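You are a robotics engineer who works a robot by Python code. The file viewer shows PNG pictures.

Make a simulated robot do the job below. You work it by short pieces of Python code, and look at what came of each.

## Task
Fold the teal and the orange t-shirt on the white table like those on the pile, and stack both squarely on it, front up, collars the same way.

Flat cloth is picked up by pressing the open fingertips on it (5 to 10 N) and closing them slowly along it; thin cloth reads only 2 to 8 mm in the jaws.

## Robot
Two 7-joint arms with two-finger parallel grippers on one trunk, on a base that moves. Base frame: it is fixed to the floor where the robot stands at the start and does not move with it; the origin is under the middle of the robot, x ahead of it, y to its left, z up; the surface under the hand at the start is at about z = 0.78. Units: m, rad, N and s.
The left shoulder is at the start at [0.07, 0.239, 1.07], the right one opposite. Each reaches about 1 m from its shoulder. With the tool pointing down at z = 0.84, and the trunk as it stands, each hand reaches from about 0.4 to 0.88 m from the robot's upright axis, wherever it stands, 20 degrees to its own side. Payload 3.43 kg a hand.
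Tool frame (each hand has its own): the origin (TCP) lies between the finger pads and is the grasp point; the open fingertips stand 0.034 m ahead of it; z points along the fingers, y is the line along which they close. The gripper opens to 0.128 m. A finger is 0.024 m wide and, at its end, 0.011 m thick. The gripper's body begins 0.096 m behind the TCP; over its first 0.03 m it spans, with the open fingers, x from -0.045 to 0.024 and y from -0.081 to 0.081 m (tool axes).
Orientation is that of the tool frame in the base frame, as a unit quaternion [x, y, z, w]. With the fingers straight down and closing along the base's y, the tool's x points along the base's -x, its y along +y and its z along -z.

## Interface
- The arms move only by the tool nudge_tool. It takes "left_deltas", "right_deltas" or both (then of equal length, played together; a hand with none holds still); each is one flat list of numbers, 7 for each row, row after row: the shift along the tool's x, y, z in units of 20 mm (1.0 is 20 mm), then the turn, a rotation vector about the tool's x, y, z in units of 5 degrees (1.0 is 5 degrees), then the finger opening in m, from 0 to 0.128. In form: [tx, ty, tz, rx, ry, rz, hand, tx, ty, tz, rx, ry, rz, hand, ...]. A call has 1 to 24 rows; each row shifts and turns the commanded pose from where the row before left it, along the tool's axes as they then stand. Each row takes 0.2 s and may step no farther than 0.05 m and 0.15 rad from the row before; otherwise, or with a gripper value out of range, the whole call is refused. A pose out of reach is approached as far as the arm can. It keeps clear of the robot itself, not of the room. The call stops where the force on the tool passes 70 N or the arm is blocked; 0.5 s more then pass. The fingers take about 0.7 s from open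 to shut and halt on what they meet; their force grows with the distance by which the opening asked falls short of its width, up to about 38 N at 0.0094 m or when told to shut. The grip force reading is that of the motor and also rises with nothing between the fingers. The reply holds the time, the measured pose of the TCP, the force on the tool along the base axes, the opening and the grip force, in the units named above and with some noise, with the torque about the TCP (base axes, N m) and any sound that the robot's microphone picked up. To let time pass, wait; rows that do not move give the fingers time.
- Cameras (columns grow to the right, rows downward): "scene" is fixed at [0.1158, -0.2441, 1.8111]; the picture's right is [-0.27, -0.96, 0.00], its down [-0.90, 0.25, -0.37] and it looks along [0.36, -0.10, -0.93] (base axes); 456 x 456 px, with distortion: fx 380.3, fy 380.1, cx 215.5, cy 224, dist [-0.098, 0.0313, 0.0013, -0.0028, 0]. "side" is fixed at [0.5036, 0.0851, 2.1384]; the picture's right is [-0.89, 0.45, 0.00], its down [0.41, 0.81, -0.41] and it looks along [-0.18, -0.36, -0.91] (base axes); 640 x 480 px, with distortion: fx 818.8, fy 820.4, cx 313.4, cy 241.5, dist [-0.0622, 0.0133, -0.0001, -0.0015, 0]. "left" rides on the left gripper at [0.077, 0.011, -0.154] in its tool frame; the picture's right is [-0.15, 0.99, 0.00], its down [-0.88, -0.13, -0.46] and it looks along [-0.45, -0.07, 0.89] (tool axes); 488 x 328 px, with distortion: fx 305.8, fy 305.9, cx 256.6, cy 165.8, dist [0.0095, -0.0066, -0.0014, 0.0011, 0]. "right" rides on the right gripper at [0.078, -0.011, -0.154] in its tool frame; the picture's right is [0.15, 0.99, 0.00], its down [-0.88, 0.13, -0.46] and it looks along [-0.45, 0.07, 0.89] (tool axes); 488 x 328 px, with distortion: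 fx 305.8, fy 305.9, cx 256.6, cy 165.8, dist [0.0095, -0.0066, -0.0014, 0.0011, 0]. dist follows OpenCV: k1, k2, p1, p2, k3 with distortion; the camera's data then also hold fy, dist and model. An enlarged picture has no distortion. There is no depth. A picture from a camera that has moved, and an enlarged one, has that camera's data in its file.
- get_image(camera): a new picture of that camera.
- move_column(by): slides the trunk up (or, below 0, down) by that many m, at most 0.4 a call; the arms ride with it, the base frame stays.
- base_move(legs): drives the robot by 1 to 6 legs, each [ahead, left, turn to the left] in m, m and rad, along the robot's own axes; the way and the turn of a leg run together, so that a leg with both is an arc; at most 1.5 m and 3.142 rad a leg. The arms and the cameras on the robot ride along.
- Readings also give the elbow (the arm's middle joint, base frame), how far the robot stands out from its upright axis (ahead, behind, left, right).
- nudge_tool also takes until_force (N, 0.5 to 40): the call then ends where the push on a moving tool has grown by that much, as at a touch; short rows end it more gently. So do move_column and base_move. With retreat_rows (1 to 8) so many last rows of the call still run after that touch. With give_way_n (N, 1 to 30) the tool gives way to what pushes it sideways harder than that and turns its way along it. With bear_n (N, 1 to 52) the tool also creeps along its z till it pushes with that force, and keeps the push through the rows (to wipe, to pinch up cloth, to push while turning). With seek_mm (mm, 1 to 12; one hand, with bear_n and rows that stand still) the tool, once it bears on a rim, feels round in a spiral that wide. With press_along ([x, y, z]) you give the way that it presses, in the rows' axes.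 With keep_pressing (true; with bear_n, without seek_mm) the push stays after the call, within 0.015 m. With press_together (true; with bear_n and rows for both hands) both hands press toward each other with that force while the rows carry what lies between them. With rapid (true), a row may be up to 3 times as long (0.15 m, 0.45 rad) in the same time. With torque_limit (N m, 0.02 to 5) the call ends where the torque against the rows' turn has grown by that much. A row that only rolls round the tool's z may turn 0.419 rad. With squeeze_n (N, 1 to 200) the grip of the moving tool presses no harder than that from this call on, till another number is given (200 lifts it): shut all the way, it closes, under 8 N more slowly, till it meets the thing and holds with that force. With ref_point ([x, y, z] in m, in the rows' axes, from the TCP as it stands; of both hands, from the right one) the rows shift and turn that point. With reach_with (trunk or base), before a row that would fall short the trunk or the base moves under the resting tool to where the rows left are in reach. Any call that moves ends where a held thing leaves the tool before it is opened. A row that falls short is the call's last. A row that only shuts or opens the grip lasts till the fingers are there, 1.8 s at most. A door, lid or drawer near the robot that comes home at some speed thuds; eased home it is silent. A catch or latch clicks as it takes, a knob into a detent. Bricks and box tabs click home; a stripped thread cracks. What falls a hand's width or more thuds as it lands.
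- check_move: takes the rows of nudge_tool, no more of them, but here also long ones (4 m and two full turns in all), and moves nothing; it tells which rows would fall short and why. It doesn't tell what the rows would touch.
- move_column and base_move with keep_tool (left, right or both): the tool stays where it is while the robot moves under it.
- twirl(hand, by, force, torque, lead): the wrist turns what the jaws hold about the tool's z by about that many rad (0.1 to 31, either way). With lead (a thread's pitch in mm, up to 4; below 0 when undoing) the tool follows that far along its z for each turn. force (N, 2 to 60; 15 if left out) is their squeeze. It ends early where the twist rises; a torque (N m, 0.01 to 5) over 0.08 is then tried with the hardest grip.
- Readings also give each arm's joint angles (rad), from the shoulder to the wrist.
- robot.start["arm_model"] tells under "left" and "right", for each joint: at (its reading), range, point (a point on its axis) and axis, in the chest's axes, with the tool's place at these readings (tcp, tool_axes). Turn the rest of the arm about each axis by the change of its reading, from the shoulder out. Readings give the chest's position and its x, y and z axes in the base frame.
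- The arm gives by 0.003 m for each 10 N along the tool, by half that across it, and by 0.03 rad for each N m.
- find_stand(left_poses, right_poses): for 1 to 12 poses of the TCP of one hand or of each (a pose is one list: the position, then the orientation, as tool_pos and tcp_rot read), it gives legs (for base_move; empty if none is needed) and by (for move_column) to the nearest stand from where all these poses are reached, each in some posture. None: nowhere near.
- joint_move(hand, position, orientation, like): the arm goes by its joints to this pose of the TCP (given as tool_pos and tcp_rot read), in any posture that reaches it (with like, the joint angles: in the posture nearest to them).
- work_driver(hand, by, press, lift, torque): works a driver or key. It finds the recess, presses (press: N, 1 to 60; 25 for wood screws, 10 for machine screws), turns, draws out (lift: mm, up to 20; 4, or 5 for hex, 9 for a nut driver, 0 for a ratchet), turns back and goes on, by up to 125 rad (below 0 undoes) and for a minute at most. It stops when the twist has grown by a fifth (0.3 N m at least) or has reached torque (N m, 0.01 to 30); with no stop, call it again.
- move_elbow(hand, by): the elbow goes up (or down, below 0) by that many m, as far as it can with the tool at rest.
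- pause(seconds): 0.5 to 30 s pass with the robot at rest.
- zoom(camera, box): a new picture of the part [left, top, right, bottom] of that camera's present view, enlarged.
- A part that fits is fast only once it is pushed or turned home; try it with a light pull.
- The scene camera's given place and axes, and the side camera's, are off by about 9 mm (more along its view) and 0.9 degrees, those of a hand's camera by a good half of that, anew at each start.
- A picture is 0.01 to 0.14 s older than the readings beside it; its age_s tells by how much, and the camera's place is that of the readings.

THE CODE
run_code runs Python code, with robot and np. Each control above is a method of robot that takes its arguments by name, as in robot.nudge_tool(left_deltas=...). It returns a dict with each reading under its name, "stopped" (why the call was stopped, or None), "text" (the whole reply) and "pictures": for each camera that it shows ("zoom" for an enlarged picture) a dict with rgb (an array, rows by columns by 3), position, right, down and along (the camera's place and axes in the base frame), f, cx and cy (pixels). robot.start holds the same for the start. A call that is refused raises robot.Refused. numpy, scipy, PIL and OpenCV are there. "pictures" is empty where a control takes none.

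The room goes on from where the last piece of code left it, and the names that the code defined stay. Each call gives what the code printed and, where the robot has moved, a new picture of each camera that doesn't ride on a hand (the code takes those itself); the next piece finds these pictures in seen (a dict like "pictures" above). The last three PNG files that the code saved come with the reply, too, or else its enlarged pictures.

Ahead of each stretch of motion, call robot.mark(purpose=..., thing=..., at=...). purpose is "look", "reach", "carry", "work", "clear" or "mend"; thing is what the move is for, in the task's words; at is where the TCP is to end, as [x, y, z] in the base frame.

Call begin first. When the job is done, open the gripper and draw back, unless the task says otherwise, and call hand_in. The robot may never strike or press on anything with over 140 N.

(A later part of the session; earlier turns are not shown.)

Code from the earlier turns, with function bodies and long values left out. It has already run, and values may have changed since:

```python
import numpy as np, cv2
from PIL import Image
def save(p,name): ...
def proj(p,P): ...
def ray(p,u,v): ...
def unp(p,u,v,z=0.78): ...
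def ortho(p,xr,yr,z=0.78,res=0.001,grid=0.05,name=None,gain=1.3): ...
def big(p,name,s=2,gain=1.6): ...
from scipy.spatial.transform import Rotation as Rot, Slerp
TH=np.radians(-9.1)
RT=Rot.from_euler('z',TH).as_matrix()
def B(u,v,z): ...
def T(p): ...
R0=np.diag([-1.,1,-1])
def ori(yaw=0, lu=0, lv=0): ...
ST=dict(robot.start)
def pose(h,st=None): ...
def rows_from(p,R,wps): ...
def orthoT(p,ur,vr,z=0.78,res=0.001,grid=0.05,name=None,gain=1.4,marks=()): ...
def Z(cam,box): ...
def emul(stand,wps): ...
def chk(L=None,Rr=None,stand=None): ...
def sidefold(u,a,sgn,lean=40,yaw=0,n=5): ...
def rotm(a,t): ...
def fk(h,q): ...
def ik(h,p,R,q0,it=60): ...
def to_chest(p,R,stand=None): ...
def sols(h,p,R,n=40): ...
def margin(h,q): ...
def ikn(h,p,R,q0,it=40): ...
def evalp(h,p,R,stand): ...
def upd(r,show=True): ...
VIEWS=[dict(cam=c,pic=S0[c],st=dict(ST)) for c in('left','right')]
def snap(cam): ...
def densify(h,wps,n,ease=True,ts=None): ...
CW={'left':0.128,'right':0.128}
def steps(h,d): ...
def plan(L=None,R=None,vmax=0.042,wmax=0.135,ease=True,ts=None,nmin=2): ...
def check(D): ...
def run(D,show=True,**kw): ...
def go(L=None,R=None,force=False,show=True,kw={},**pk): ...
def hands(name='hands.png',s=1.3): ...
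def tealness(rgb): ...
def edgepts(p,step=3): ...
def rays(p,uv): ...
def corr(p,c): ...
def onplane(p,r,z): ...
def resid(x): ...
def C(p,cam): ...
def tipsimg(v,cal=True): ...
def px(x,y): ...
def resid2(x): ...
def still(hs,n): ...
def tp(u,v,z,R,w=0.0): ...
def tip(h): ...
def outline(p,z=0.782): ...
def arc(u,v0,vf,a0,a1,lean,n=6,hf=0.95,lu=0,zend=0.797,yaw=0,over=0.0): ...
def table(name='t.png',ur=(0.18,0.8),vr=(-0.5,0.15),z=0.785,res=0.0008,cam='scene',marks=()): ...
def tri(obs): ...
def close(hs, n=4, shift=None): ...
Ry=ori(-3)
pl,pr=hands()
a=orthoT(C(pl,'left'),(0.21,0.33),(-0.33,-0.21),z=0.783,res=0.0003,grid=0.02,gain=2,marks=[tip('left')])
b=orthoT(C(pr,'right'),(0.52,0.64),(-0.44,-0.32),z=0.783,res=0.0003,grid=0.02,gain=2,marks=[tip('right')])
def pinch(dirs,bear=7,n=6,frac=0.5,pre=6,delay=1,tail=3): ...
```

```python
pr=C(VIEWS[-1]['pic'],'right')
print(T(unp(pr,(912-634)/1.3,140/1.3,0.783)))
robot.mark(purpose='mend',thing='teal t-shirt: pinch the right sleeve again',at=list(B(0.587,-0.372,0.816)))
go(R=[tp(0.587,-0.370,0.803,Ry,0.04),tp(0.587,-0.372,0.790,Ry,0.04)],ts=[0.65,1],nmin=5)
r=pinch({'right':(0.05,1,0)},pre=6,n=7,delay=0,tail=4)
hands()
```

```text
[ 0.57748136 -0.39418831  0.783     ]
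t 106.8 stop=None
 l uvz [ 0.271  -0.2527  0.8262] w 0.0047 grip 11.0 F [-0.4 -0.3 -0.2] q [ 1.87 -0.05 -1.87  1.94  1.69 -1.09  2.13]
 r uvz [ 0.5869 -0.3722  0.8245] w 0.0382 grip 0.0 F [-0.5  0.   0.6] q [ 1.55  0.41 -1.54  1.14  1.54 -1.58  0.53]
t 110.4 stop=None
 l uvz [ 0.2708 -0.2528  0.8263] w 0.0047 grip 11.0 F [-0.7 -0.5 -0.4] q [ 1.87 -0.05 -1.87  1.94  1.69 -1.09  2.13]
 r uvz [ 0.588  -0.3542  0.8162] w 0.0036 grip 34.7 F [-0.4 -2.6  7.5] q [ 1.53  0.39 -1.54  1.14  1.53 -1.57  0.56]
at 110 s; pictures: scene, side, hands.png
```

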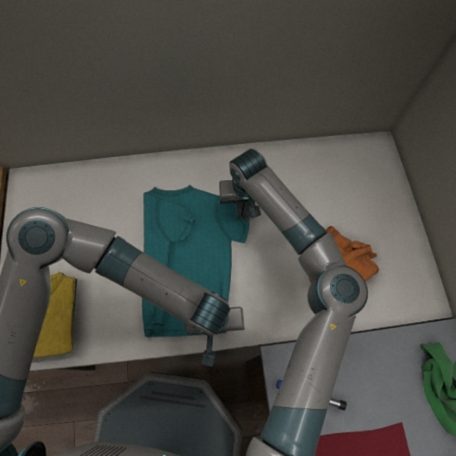

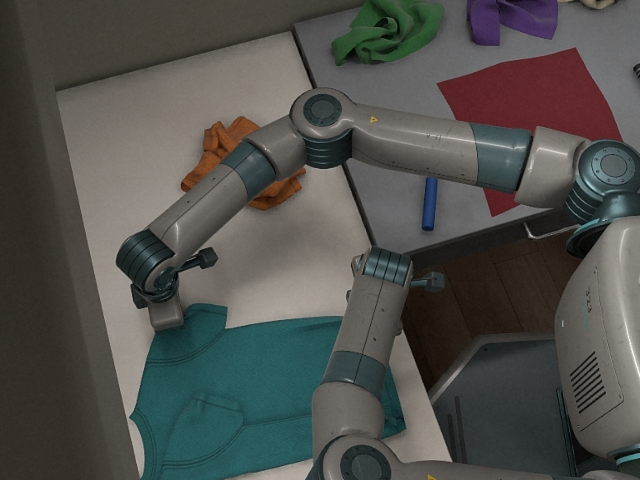

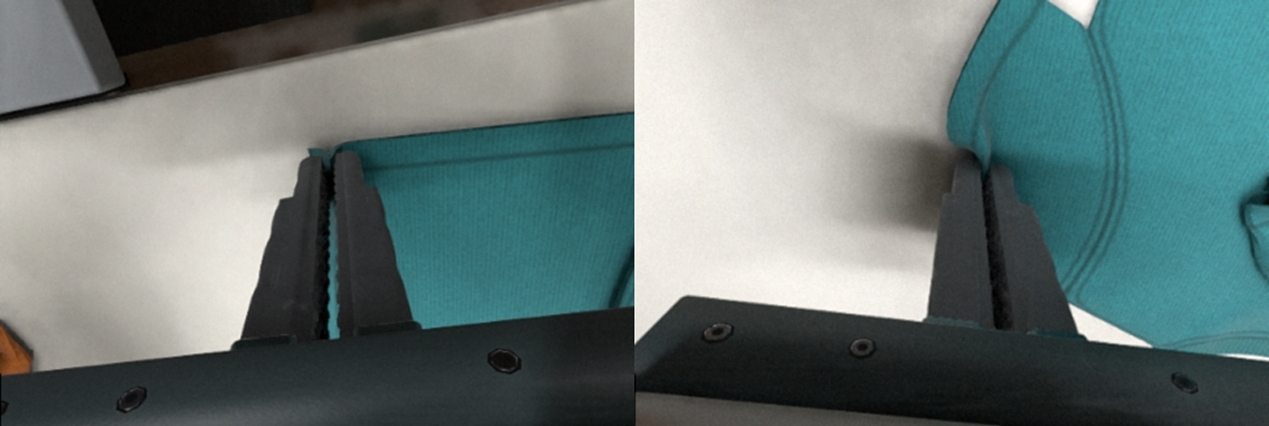

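```python
robot.mark(purpose='work',thing='teal t-shirt: fold the right side in',at=list(B(0.598,-0.13,0.83)))
Lw=[tp(0.271,-0.250,0.80,ori(-3,0,15),0),tp(0.272,-0.238,0.806,ori(-3,0,30),0),tp(0.273,-0.224,0.806,ori(-3,0,45),0),tp(0.274,-0.211,0.802,ori(-3,0,52),0)]
Rw=[tp(0.589,-0.335,0.828,ori(-3,-3,8),0),tp(0.592,-0.28,0.856,ori(-3,-8,18),0),tp(0.595,-0.215,0.852,ori(-3,-14,28),0),tp(0.598,-0.16,0.818,ori(-3,-18,35),0)]
go(Lw,Rw,ts=[0.24,0.5,0.75,1],vmax=0.025,nmin=12)
hands(); zz=table()
zs=C(Z('side',[100,260,440,480]),'side')
orthoT(zs,(0.2,0.75),(-0.48,0.05),z=0.784,res=0.0007,name='a.png',marks=[tip('left'),tip('right')],gain=1.6)
```

```text
t 114.7 stop=None
 l uvz [ 0.2743 -0.1838  0.8226] w 0.0047 grip 10.2 F [-2.9  1.2 -0.2] q [ 1.47  0.51 -1.84  2.45  0.53 -0.8   2.52]
 r uvz [ 0.5893 -0.1405  0.8407] w 0.0036 grip 35.4 F [-2.2 -2.4 -0.8] q [ 1.64 -0.11 -1.8   1.26  1.15 -1.78  1.16]
  off right [ 0.0012  0.0004 -0.0036] 0.2
at 115 s; pictures: scene, side, hands.png, t.png, a.png
```

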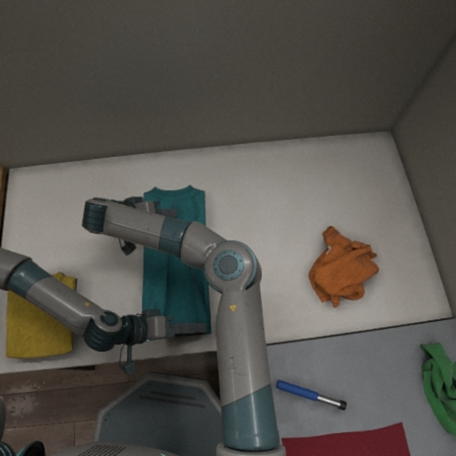

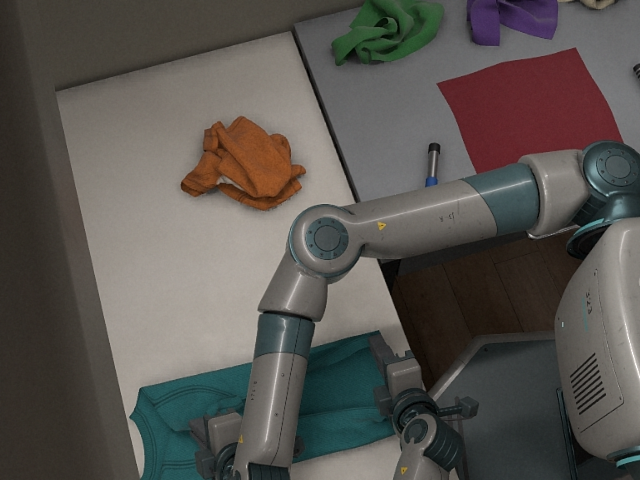

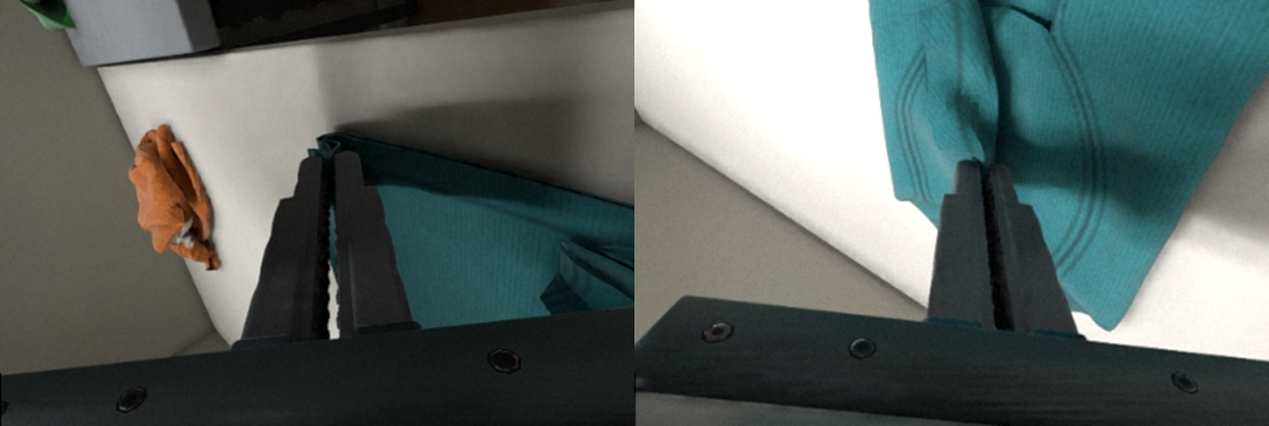

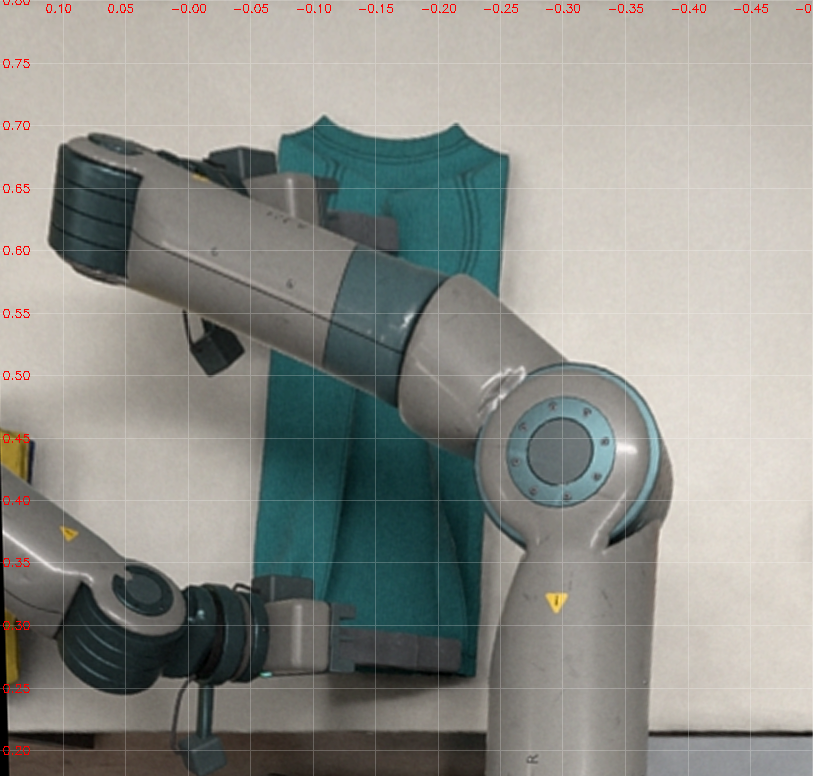

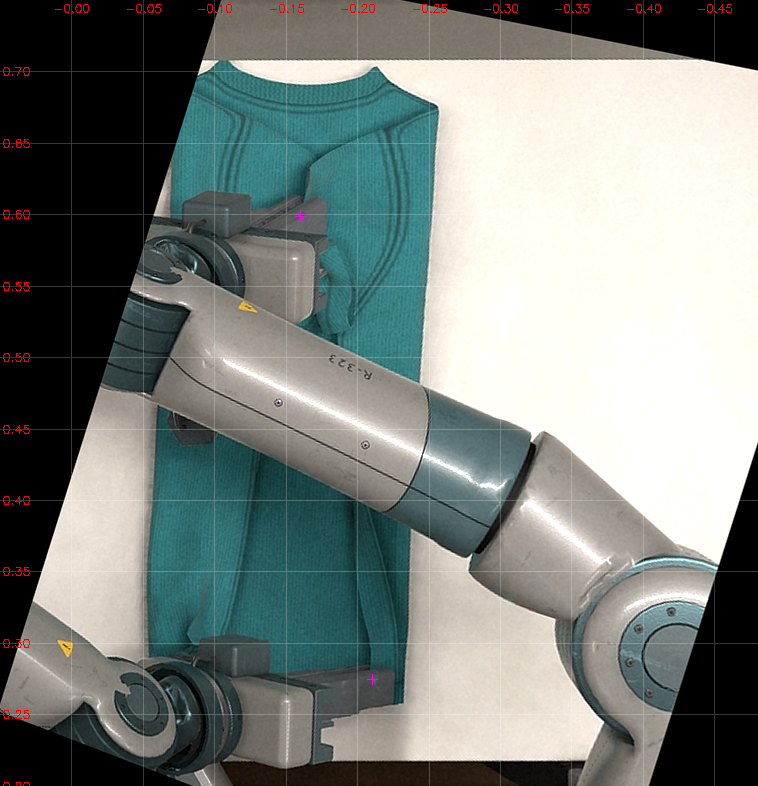

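```python
r=robot.get_image(camera='right'); print(r['text'][:900])
print(tip('left'),tip('right'),CW,ST['t'])
```

```text
taken
[ 0.2744617  -0.21061934  0.80166824] [ 0.59912212 -0.15974631  0.81446631] {'left': np.float64(0.0), 'right': np.float64(0.0)} 114.7
at 115 s; pictures: none, as the robot has not moved
```

```python
Rl=ori(-3,0,52); Rr=ori(-3,-18,35)
go([tp(0.2745,-0.209,0.799,Rl,0)],[tp(0.599,-0.147,0.806,Rr,0)],vmax=0.008,show=False)
robot.mark(purpose='clear',thing='teal t-shirt',at=list(B(0.55,-0.28,0.95)))
go([tp(0.2745,-0.205,0.807,Rl,0.022),tp(0.275,-0.185,0.85,Rl,0.03),tp(0.40,0.0,0.93,ori(-35,0,25),0.04)],
   [tp(0.599,-0.145,0.811,Rr,0.026),tp(0.592,-0.135,0.855,Rr,0.032),tp(0.55,-0.30,0.93,ori(35,-10,-10),0.04)],ts=[0.22,0.42,1],nmin=14)
hands(); zz=table()
big(Z('side',[100,300,440,480]),'b.png',1.6,1.6)
```

```text
t 119.8 stop=None
 l uvz [0.4007 0.0141 0.9597] w 0.0400 grip 0.1 F [-1.7  0.3 -0.7] q [ 2.26  0.86 -2.1   2.26  1.97 -0.88  0.86]
 r uvz [ 0.5444 -0.3074  0.9623] w 0.0407 grip 0.1 F [ 0.1 -0.3  0.8] q [ 1.66  0.54 -1.38  1.5   1.65 -1.56  0.1 ]
at 120 s; pictures: scene, side, hands.png, t.png, b.png
```

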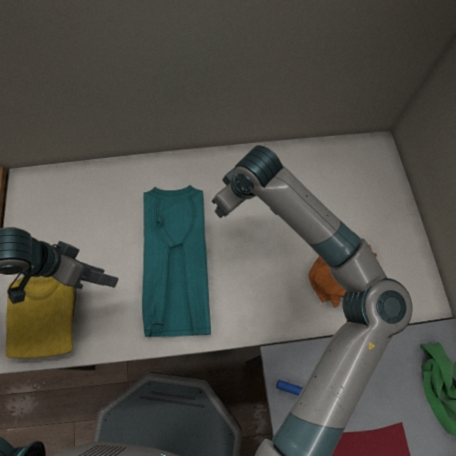

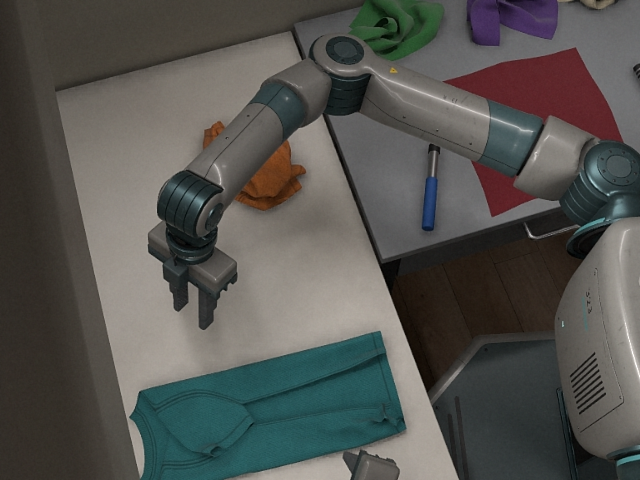

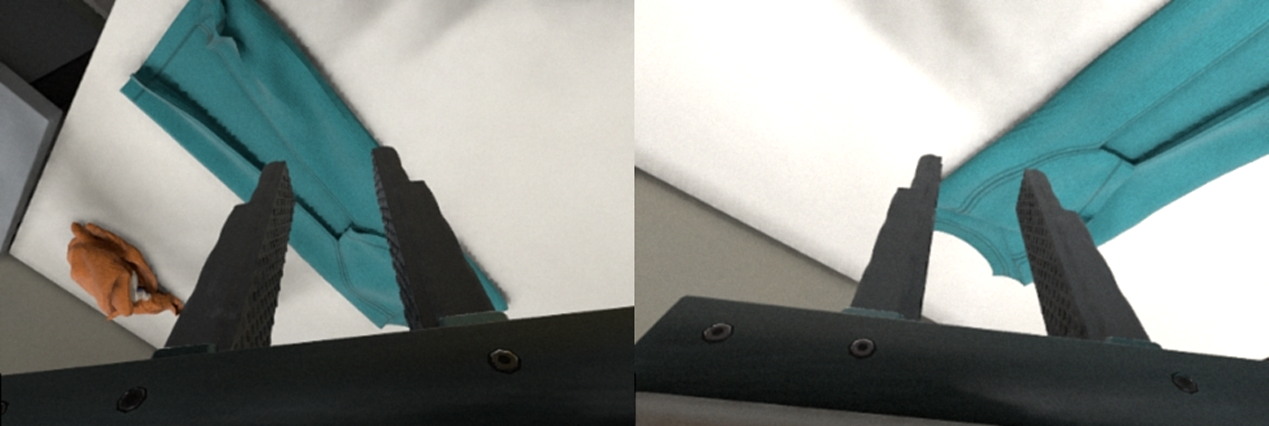

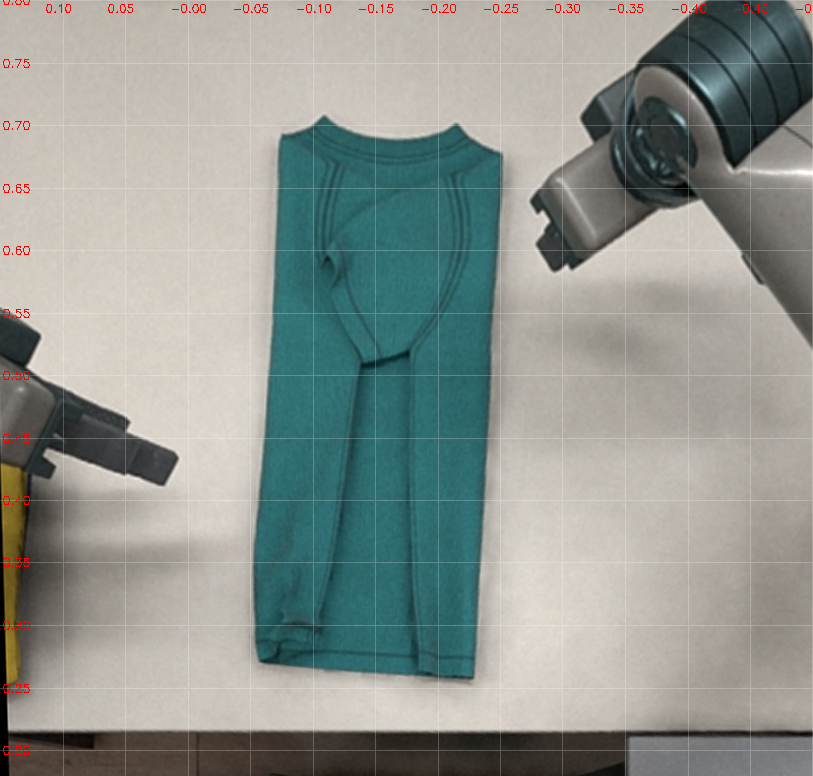

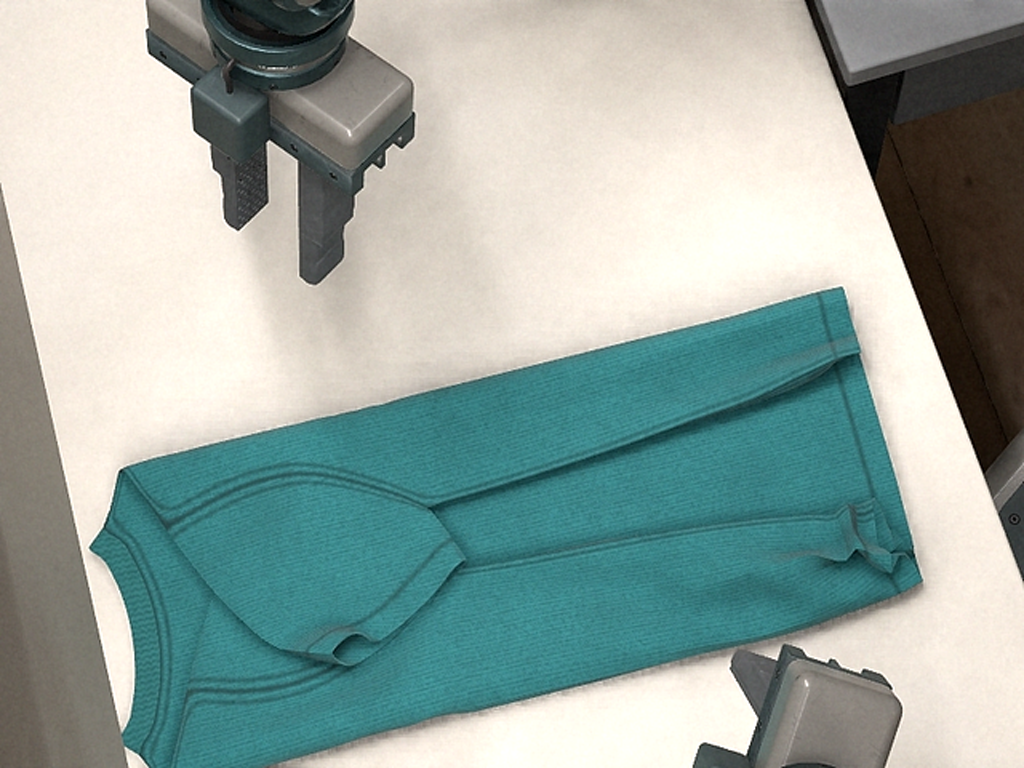

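```python
def cur_stand():
    c=T(ST['chest position']); return (c[0],c[1],np.degrees(ST['robot x, y, heading'][2]-TH),c[2]-1.069)
print(cur_stand())
def ori2(yaw,lu,lv):
    # first lean sideways, then pitch about v
    return RT@Rot.from_euler('y',lu,degrees=True).as_matrix()@Rot.from_euler('x',-lv,degrees=True).as_matrix()@Rot.from_euler('z',yaw,degrees=True).as_matrix()@R0
for dz in (0,0.1):
  for ue in (0.28,0.38,0.45):
    for lean in (-45,-60):
        st=cur_stand()[:3]+(dz,)
        a=evalp('left',*tp(ue,-0.075,0.81,ori2(-93,lean,12))[:2],st); b=evalp('right',*tp(ue,-0.21,0.81,ori2(87,lean,-12))[:2],st)
        print(dz,ue,lean,round(a[1],2),np.round(a[0],2),round(b[1],2),np.round(b[0],2))
for ue in (0.28,0.38,0.45):
    L=[tp(0.665,-0.092,0.83,ori2(-93,0,12),0.04),tp(0.665,-0.092,0.783,ori2(-93,0,12),0.04),tp(0.63,-0.09,0.95,ori2(-93,-15,12)),tp((0.63+ue)/2,-0.085,0.93,ori2(-93,-35,12)),tp(ue,-0.08,0.81,ori2(-93,-52,12))]
    R_=[tp(0.655,-0.232,0.83,ori2(87,0,-12),0.04),tp(0.655,-0.232,0.783,ori2(87,0,-12),0.04),tp(0.62,-0.23,0.95,ori2(87,-15,-12)),tp((0.62+ue)/2,-0.225,0.93,ori2(87,-35,-12)),tp(ue-0.01,-0.22,0.81,ori2(87,-52,-12))]
    print(ue,chk(L,R_))
```

```text
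(np.float64(-0.09488320339355362), np.float64(-0.011450664337824806), np.float64(-14.219382261824503), np.float64(0.0002999999999997449))
0 0.28 -45 -0.42 [ 1.73 -0.14 -2.03  2.51  0.96 -2.01  1.41] -1.03 [ 1.43  0.86 -1.86  2.51  0.37 -1.53  0.23]
0 0.28 -60 -0.43 [ 1.82 -0.4  -2.29  2.51  1.02 -2.01  1.79] -1.07 [ 1.4   0.79 -2.24  2.51 -0.28 -1.68  0.27]
0 0.38 -45 -0.15 [ 1.58  0.26 -1.89  2.51  0.69 -1.93  0.82] -0.16 [ 1.44  0.76 -1.73  2.51  0.52 -1.33  0.1 ]
0 0.38 -60 -0.16 [ 1.78 -0.09 -2.32  2.51  0.64 -2.01  1.3 ] -0.33 [ 1.39  0.76 -1.95  2.51 -0.01 -1.4   0.22]
0 0.45 -45 0.07 [ 1.66  0.4  -1.94  2.45  0.65 -1.68  0.66] 0.15 [ 1.53  0.71 -1.78  2.37  0.59 -1.15  0.05]
0 0.45 -60 0.04 [ 1.58  0.28 -2.09  2.48  0.36 -1.96  0.73] 0.07 [ 1.4   0.73 -1.85  2.44  0.11 -1.23  0.16]
0.1 0.28 -45 -0.13 [ 1.53 -0.2  -2.34  2.51  0.66 -2.01  1.44] -0.51 [ 1.2   0.79 -2.05  2.51 -0.02 -1.45  0.21]
0.1 0.28 -60 -0.37 [ 1.52 -0.4  -2.57  2.49  0.83 -2.01  1.79] -0.34 [ 1.15  0.72 -2.32  2.51 -0.54 -1.57  0.31]
0.1 0.38 -45 0.05 [ 1.38  0.27 -2.08  2.46  0.39 -1.89  0.79] 0.06 [ 1.26  0.75 -1.87  2.45  0.22 -1.24  0.12]
0.1 0.38 -60 -0.01 [ 1.57 -0.14 -2.52  2.42  0.44 -2.01  1.33] 0.06 [ 1.2   0.73 -2.06  2.45 -0.28 -1.31  0.27]
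0.1 0.45 -45 0.17 [ 1.41  0.41 -2.01  2.34  0.38 -1.69  0.61] 0.25 [ 1.29  0.7  -1.8   2.27  0.34 -1.1   0.04]
0.1 0.45 -60 0.14 [ 1.55  0.13 -2.4   2.32  0.25 -1.87  0.99] 0.22 [ 1.3   0.68 -2.05  2.29 -0.17 -1.16  0.32]
0.28 left hand would fall short: row 5 (row 5: joint 4 at its end (1 is at the shoulder); short by 0.156 m and 0.209 rad; the last pose is in reach with the trunk moved by 0.15 m; with reach_with the robot looks for a place from which the rows are in reach)
right hand would fall short: row 5 (row 5: joint 4 at its end (1 is at the shoulder); short by 0.154 m and 0.192 rad; the last pose is in reach with the trunk moved by 0.2 m; with reach_with the robot looks for a place from which the rows are in reach)
0.38 left hand would fall short: row 5 (row 5: joint 4 at its end (1 is at the shoulder); short by 0.065 m and 0.105 rad; the last pose is in reach with the trunk moved by 0.1 m; with reach_with the robot looks for a place from which the rows are in reach)
right hand would fall short: row 5 (row 5: joint 4 at its end (1 is at the shoulder); short by 0.059 m and 0.087 rad; the last pose is in reach with the trunk moved by 0.1 m; with reach_with the robot looks for a place from which the rows are in reach)
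0.45 every row is in reach
at 120 s; pictures: scene, side
```

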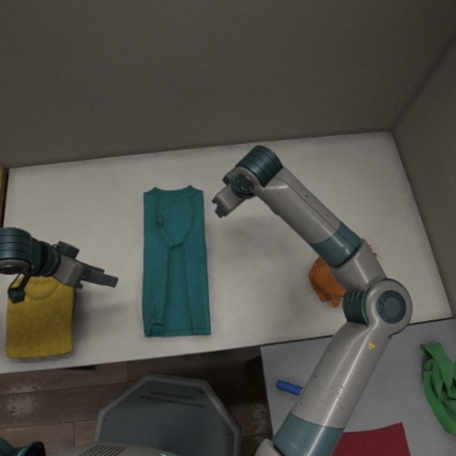

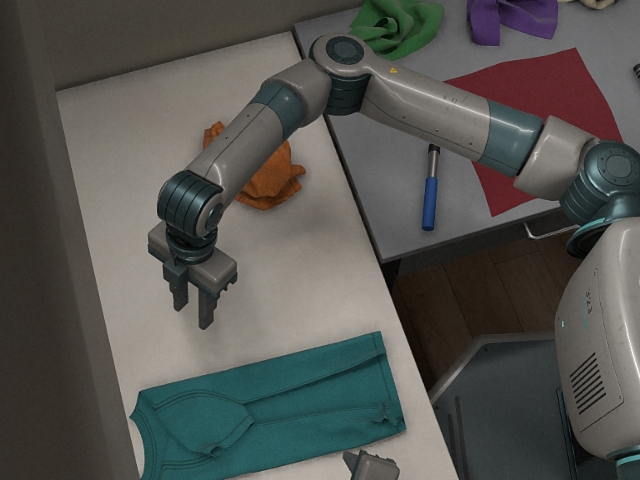

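```python
RL=ori2(-93,0,12); RR=ori2(87,0,-12)
robot.mark(purpose='reach',thing='teal t-shirt, both shoulders',at=list(B(0.663,-0.09,0.82)))
go([tp(0.60,-0.07,0.89,ori2(-80,0,15),0.04),tp(0.663,-0.096,0.83,RL,0.04),tp(0.663,-0.096,0.797,RL,0.04)],
   [tp(0.62,-0.25,0.89,ori2(75,-3,-12),0.04),tp(0.651,-0.229,0.83,RR,0.04),tp(0.651,-0.229,0.797,RR,0.04)],ts=[0.55,0.85,1],nmin=12)
pl,pr=hands()
a=orthoT(C(pl,'left'),(0.60,0.72),(-0.15,-0.03),z=0.786,res=0.0003,grid=0.02,gain=2,marks=[tip('left')])
b=orthoT(C(pr,'right'),(0.60,0.72),(-0.29,-0.17),z=0.786,res=0.0003,grid=0.02,gain=2,marks=[tip('right')])
Image.fromarray(np.hstack([a[:400,:400],b[:400,:400]])).save('a.png')
```

```text
t 124.1 stop=None
 l uvz [ 0.6635 -0.09    0.83  ] w 0.0389 grip 0.2 F [-1.2  0.4 -0.2] q [ 1.75  0.35 -1.97  1.16  1.99 -1.17 -0.67]
 r uvz [ 0.6517 -0.2362  0.8298] w 0.0396 grip 0.0 F [-0.1  0.1  0.7] q [ 1.52  0.11 -1.44  0.75  1.63 -1.54 -1.13]
at 124 s; pictures: scene, side, hands.png, a.png
```

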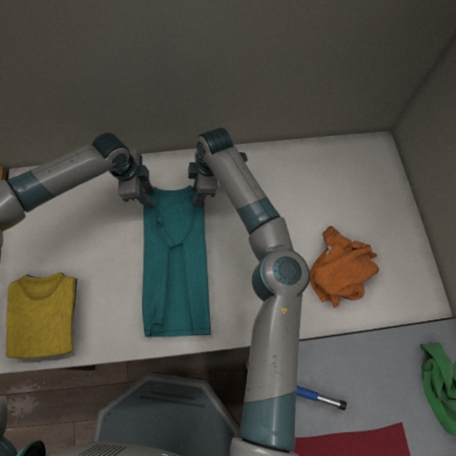

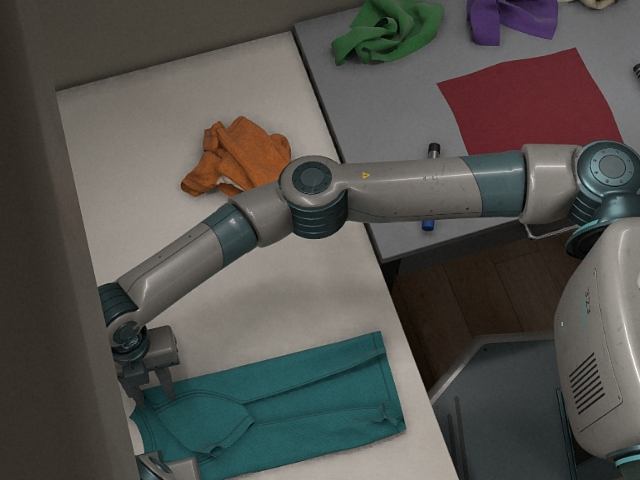

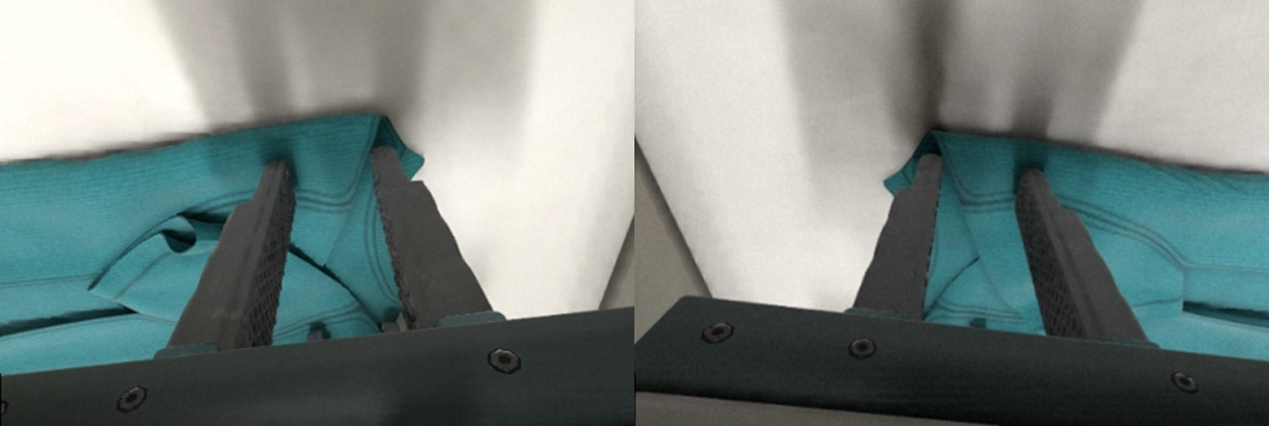

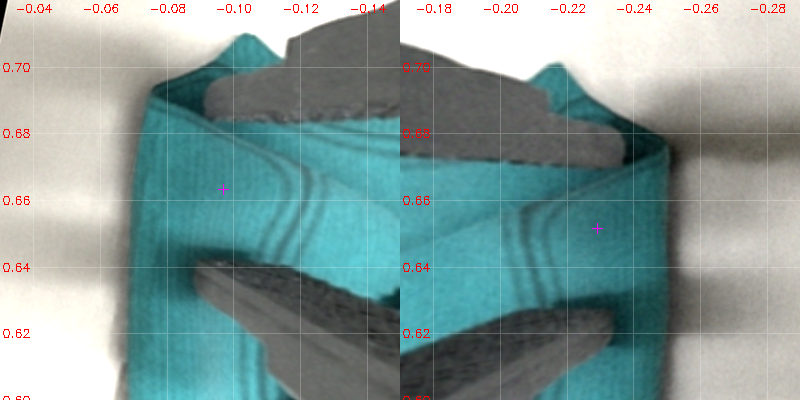

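```python
robot.mark(purpose='work',thing='teal t-shirt: fold the collar end onto the hem',at=list(B(0.44,-0.15,0.83)))
r=pinch({'left':(-1,0.05,0),'right':(-1,0.05,0)},pre=7,n=7,delay=0,tail=4)
print(tip('left'),tip('right'))
if min(ST['left_width'],ST['right_width'])>0.002:
    go([tp(0.650,-0.096,0.84,ori2(-93,-5,12))],[tp(0.638,-0.229,0.84,ori2(87,-5,-12))],vmax=0.016)
hands()
big(Z('side',[100,300,440,480]),'b.png',1.6,1.6)
```

```text
t 128.2 stop=None
 l uvz [ 0.6457 -0.0927  0.8199] w 0.0076 grip 6.6 F [ 1.3 -1.1  7.8] q [ 1.75  0.37 -1.97  1.25  1.95 -1.12 -0.61]
 r uvz [ 0.6328 -0.2306  0.8195] w 0.0079 grip 7.8 F [2.6 0.2 6.9] q [ 1.49  0.17 -1.43  0.9   1.61 -1.52 -1.04]
[ 0.64588154 -0.10001177  0.78668607] [ 0.63298898 -0.22356283  0.78623955]
t 129.8 stop=None
 l uvz [ 0.6473 -0.0885  0.8689] w 0.0043 grip 38.3 F [-0.8 -2.5 -0.8] q [ 1.84  0.4  -1.97  1.33  1.92 -1.13 -0.55]
 r uvz [ 0.635  -0.2369  0.8701] w 0.0076 grip 6.3 F [0.1 2.4 0.3] q [ 1.54  0.23 -1.39  1.02  1.59 -1.52 -0.98]
  off left [ 0.0002  0.0004 -0.0042] 0.6
  off right [-0.0001 -0.0008 -0.003 ] 0.4
at 130 s; pictures: scene, side, hands.png, b.png
```

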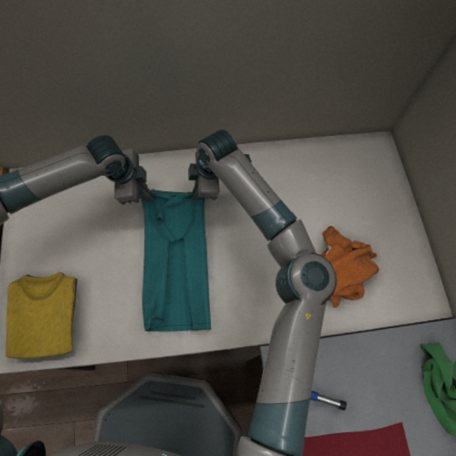

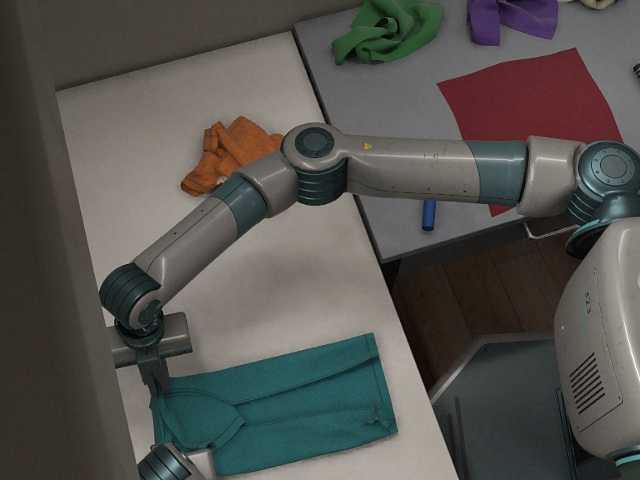

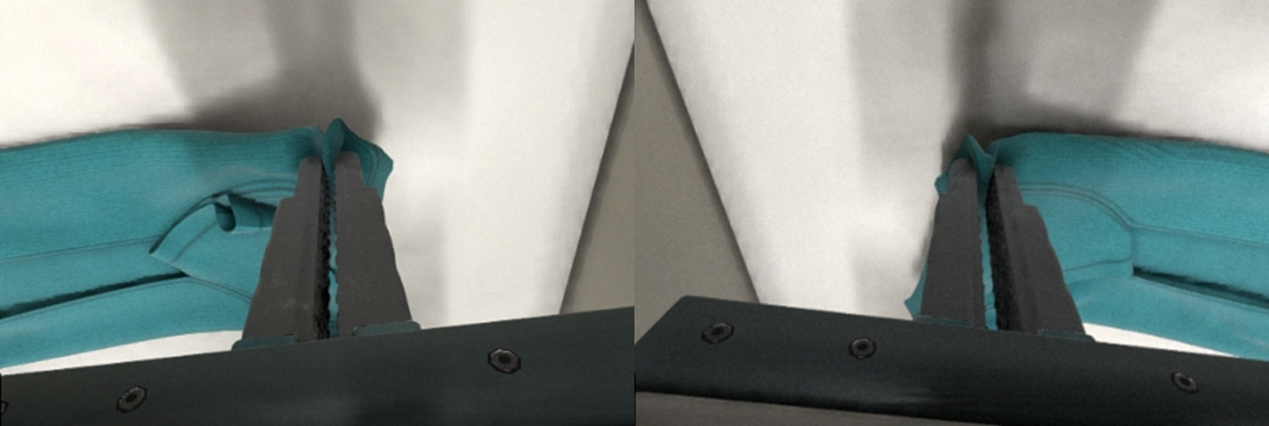

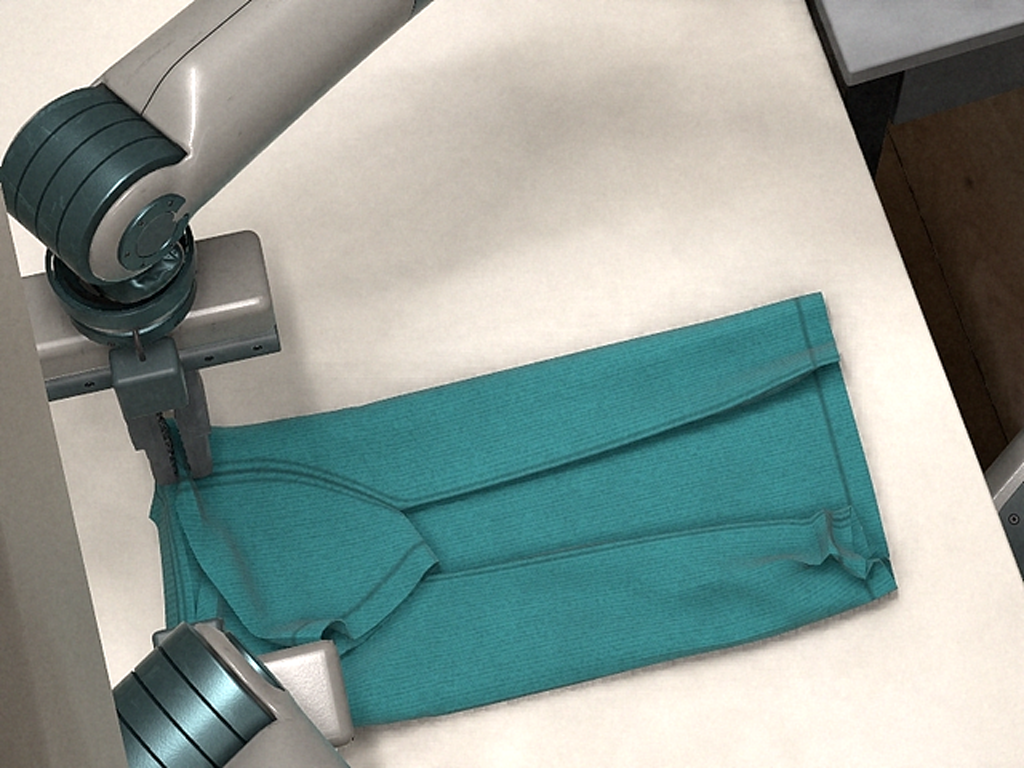

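```python
def pair(u,v,z,lu,half=0.0615,yaw=-3.0,w=0.0,lv=12,du=0.003):
    c,s=np.cos(np.radians(yaw)),np.sin(np.radians(yaw)); Rz=Rot.from_euler('z',yaw,degrees=True).as_matrix()
    RL=RT@Rz@RT.T@ori2(-90,lu,lv); RR=RT@Rz@RT.T@ori2(90,lu,-lv)
    return tp(u-s*half+du,v+c*half,z,RL,w),tp(u+s*half-du,v-c*half,z,RR,w)
def gop(ws,**k): return go([w[0] for w in ws],[w[1] for w in ws],**k)
gop([pair(0.65,-0.162,0.90,-10),pair(0.648,-0.162,0.943,-18),pair(0.59,-0.159,0.912,-32),pair(0.53,-0.156,0.872,-45),pair(0.495,-0.154,0.84,-54)],vmax=0.022)
hands(); zz=table()
zs=C(Z('side',[100,260,440,480]),'side')
orthoT(zs,(0.3,0.75),(-0.4,0.05),z=0.786,res=0.0006,name='a.png',marks=[tip('left'),tip('right')],gain=1.6)
```

```text
t 135.9 stop=None
 l uvz [ 0.4741 -0.0836  0.8597] w 0.0040 grip 37.2 F [-0.  -0.6  2.2] q [ 1.91  0.3  -2.21  2.39  0.55 -1.51  0.85]
 r uvz [ 0.4624 -0.2216  0.8586] w 0.0068 grip 4.5 F [-1.2 -2.6 -0.2] q [ 1.31  0.69 -1.51  2.34  0.45 -1.3  -0.14]
at 137 s; pictures: scene, side, hands.png, t.png, a.png
```

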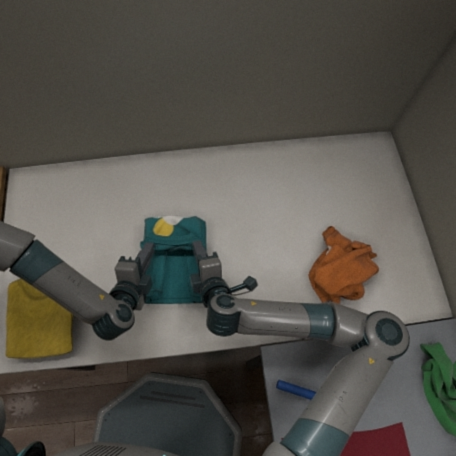

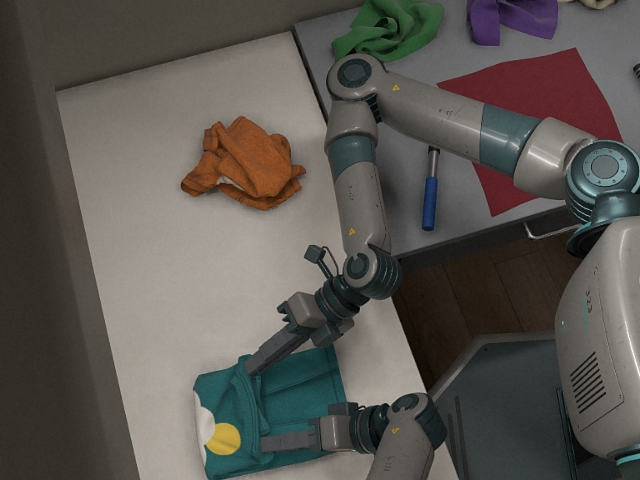

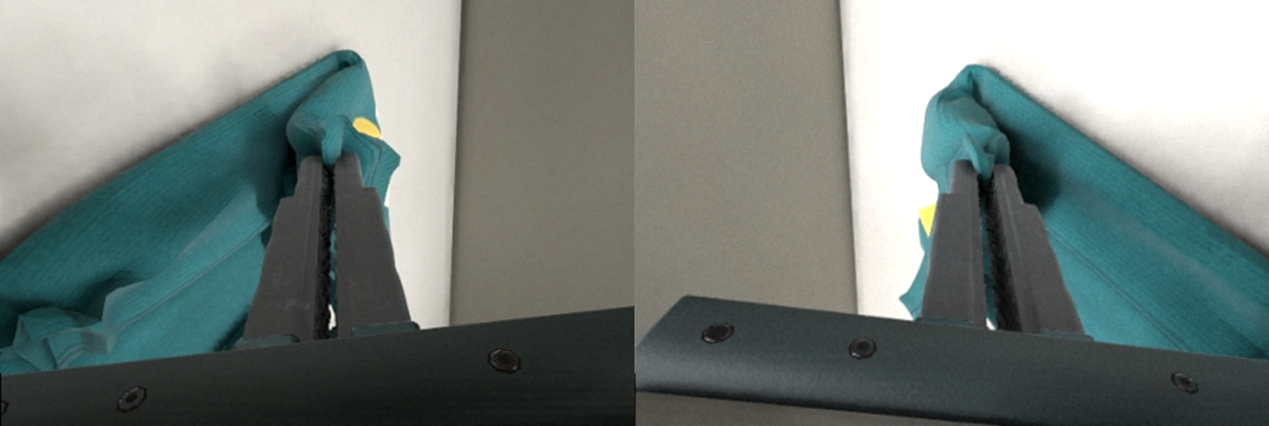

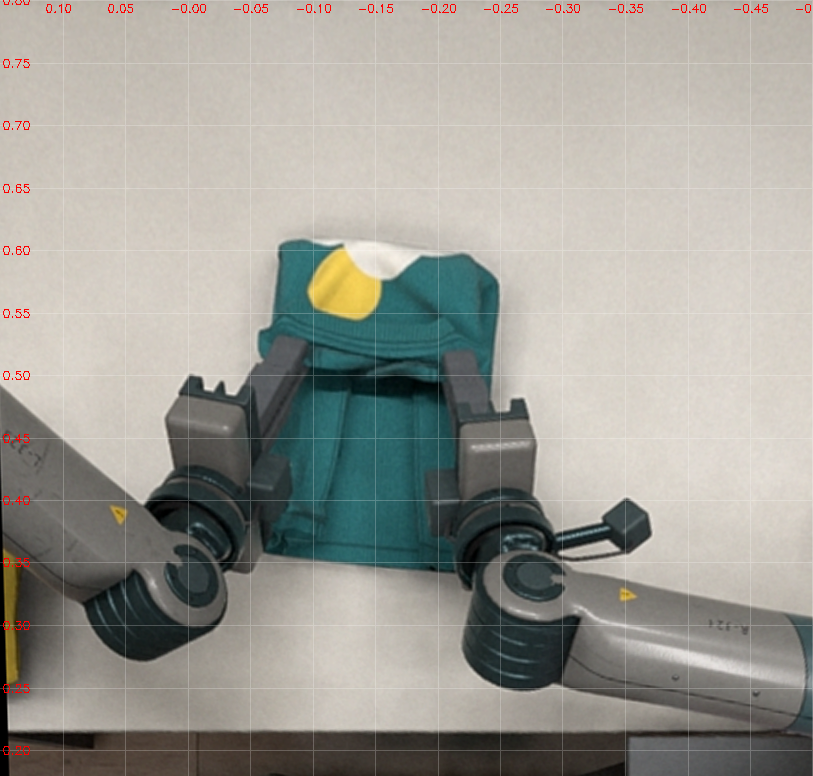

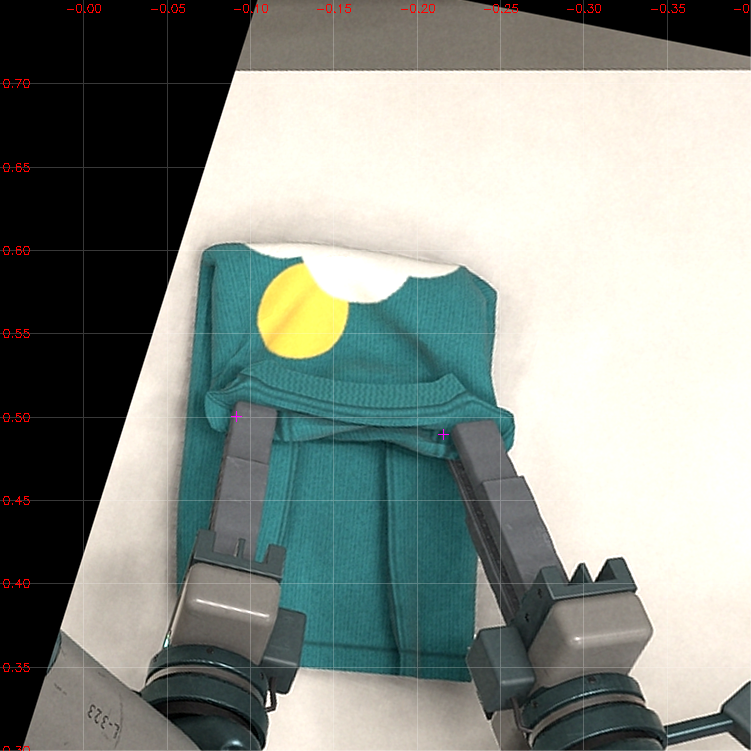

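```python
r=upd(robot.base_move(legs=[[-0.083,-0.016,0]])); print(cur_stand(),tip('left'),tip('right'))
hands(); 
zs=C(Z('side',[130,280,440,480]),'side')
orthoT(zs,(0.28,0.7),(-0.35,0.05),z=0.786,res=0.0005,name='a.png',marks=[tip('left'),tip('right')],gain=1.6)
```

```text
t 139.0 stop=None
 l uvz [ 0.389  -0.0786  0.8591] w 0.0040 grip 38.0 F [-0.2 -0.6  2. ] q [ 1.91  0.3  -2.21  2.39  0.55 -1.51  0.85]
 r uvz [ 0.3773 -0.2163  0.8583] w 0.0068 grip 4.6 F [-0.5 -2.3 -0.5] q [ 1.31  0.69 -1.51  2.34  0.45 -1.3  -0.14]
(np.float64(-0.18036076842246015), np.float64(-0.007013787426183761), np.float64(-14.448565379876833), np.float64(0.0009999999999998899)) [ 0.41554924 -0.08689413  0.83953338] [ 0.40440186 -0.2107379   0.83859293]
at 139 s; pictures: scene, side, hands.png, a.png
```

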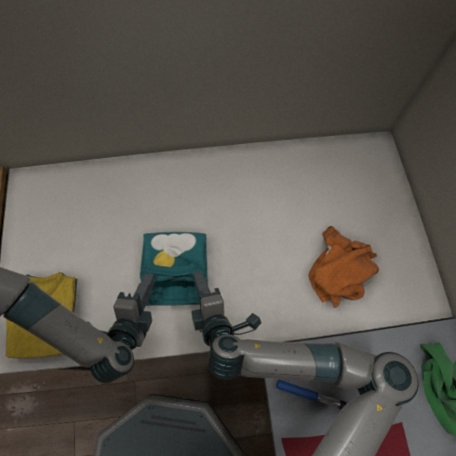

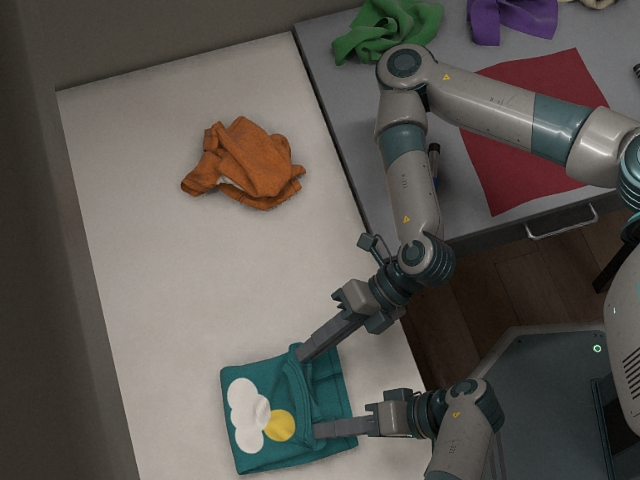

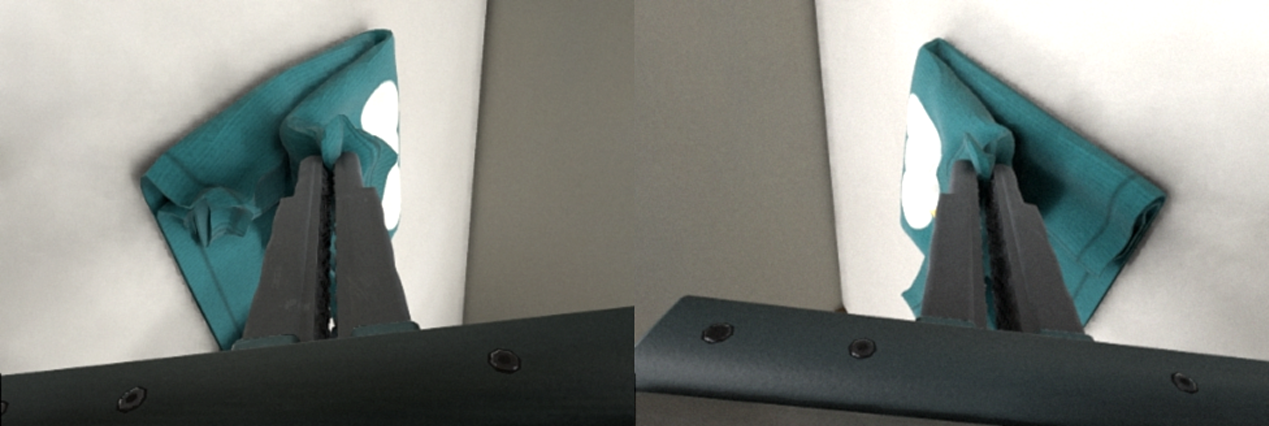

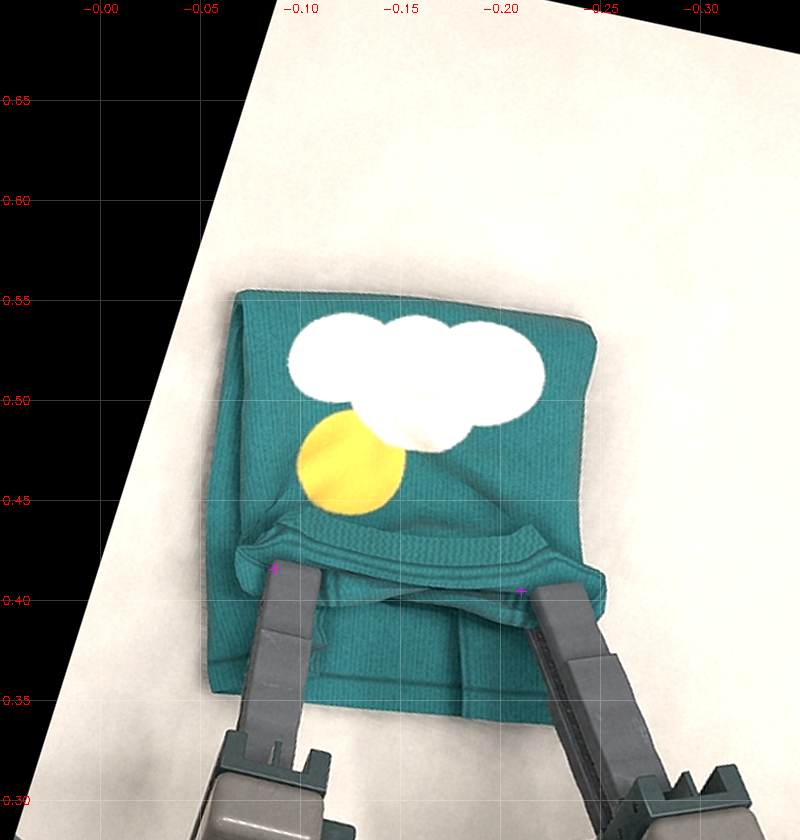

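```python
gop([pair(0.397,-0.143,0.815,-60,du=0.0035)],vmax=0.012)
zs=C(Z('side',[130,280,440,480]),'side')
orthoT(zs,(0.28,0.62),(-0.3,0.0),z=0.786,res=0.0005,name='a.png',marks=[tip('left'),tip('right')],gain=1.6)
hands()
```

```text
t 140.3 stop=None
 l uvz [ 0.3747 -0.073   0.832 ] w 0.0040 grip 38.3 F [-0.4 -1.2  2.3] q [ 1.81  0.24 -2.29  2.42  0.38 -1.69  0.92]
 r uvz [ 0.3609 -0.21    0.8327] w 0.0068 grip 4.9 F [-1.1 -2.8 -0.5] q [ 1.19  0.7  -1.55  2.39  0.19 -1.32 -0.1 ]
at 141 s; pictures: scene, side, a.png, hands.png
```

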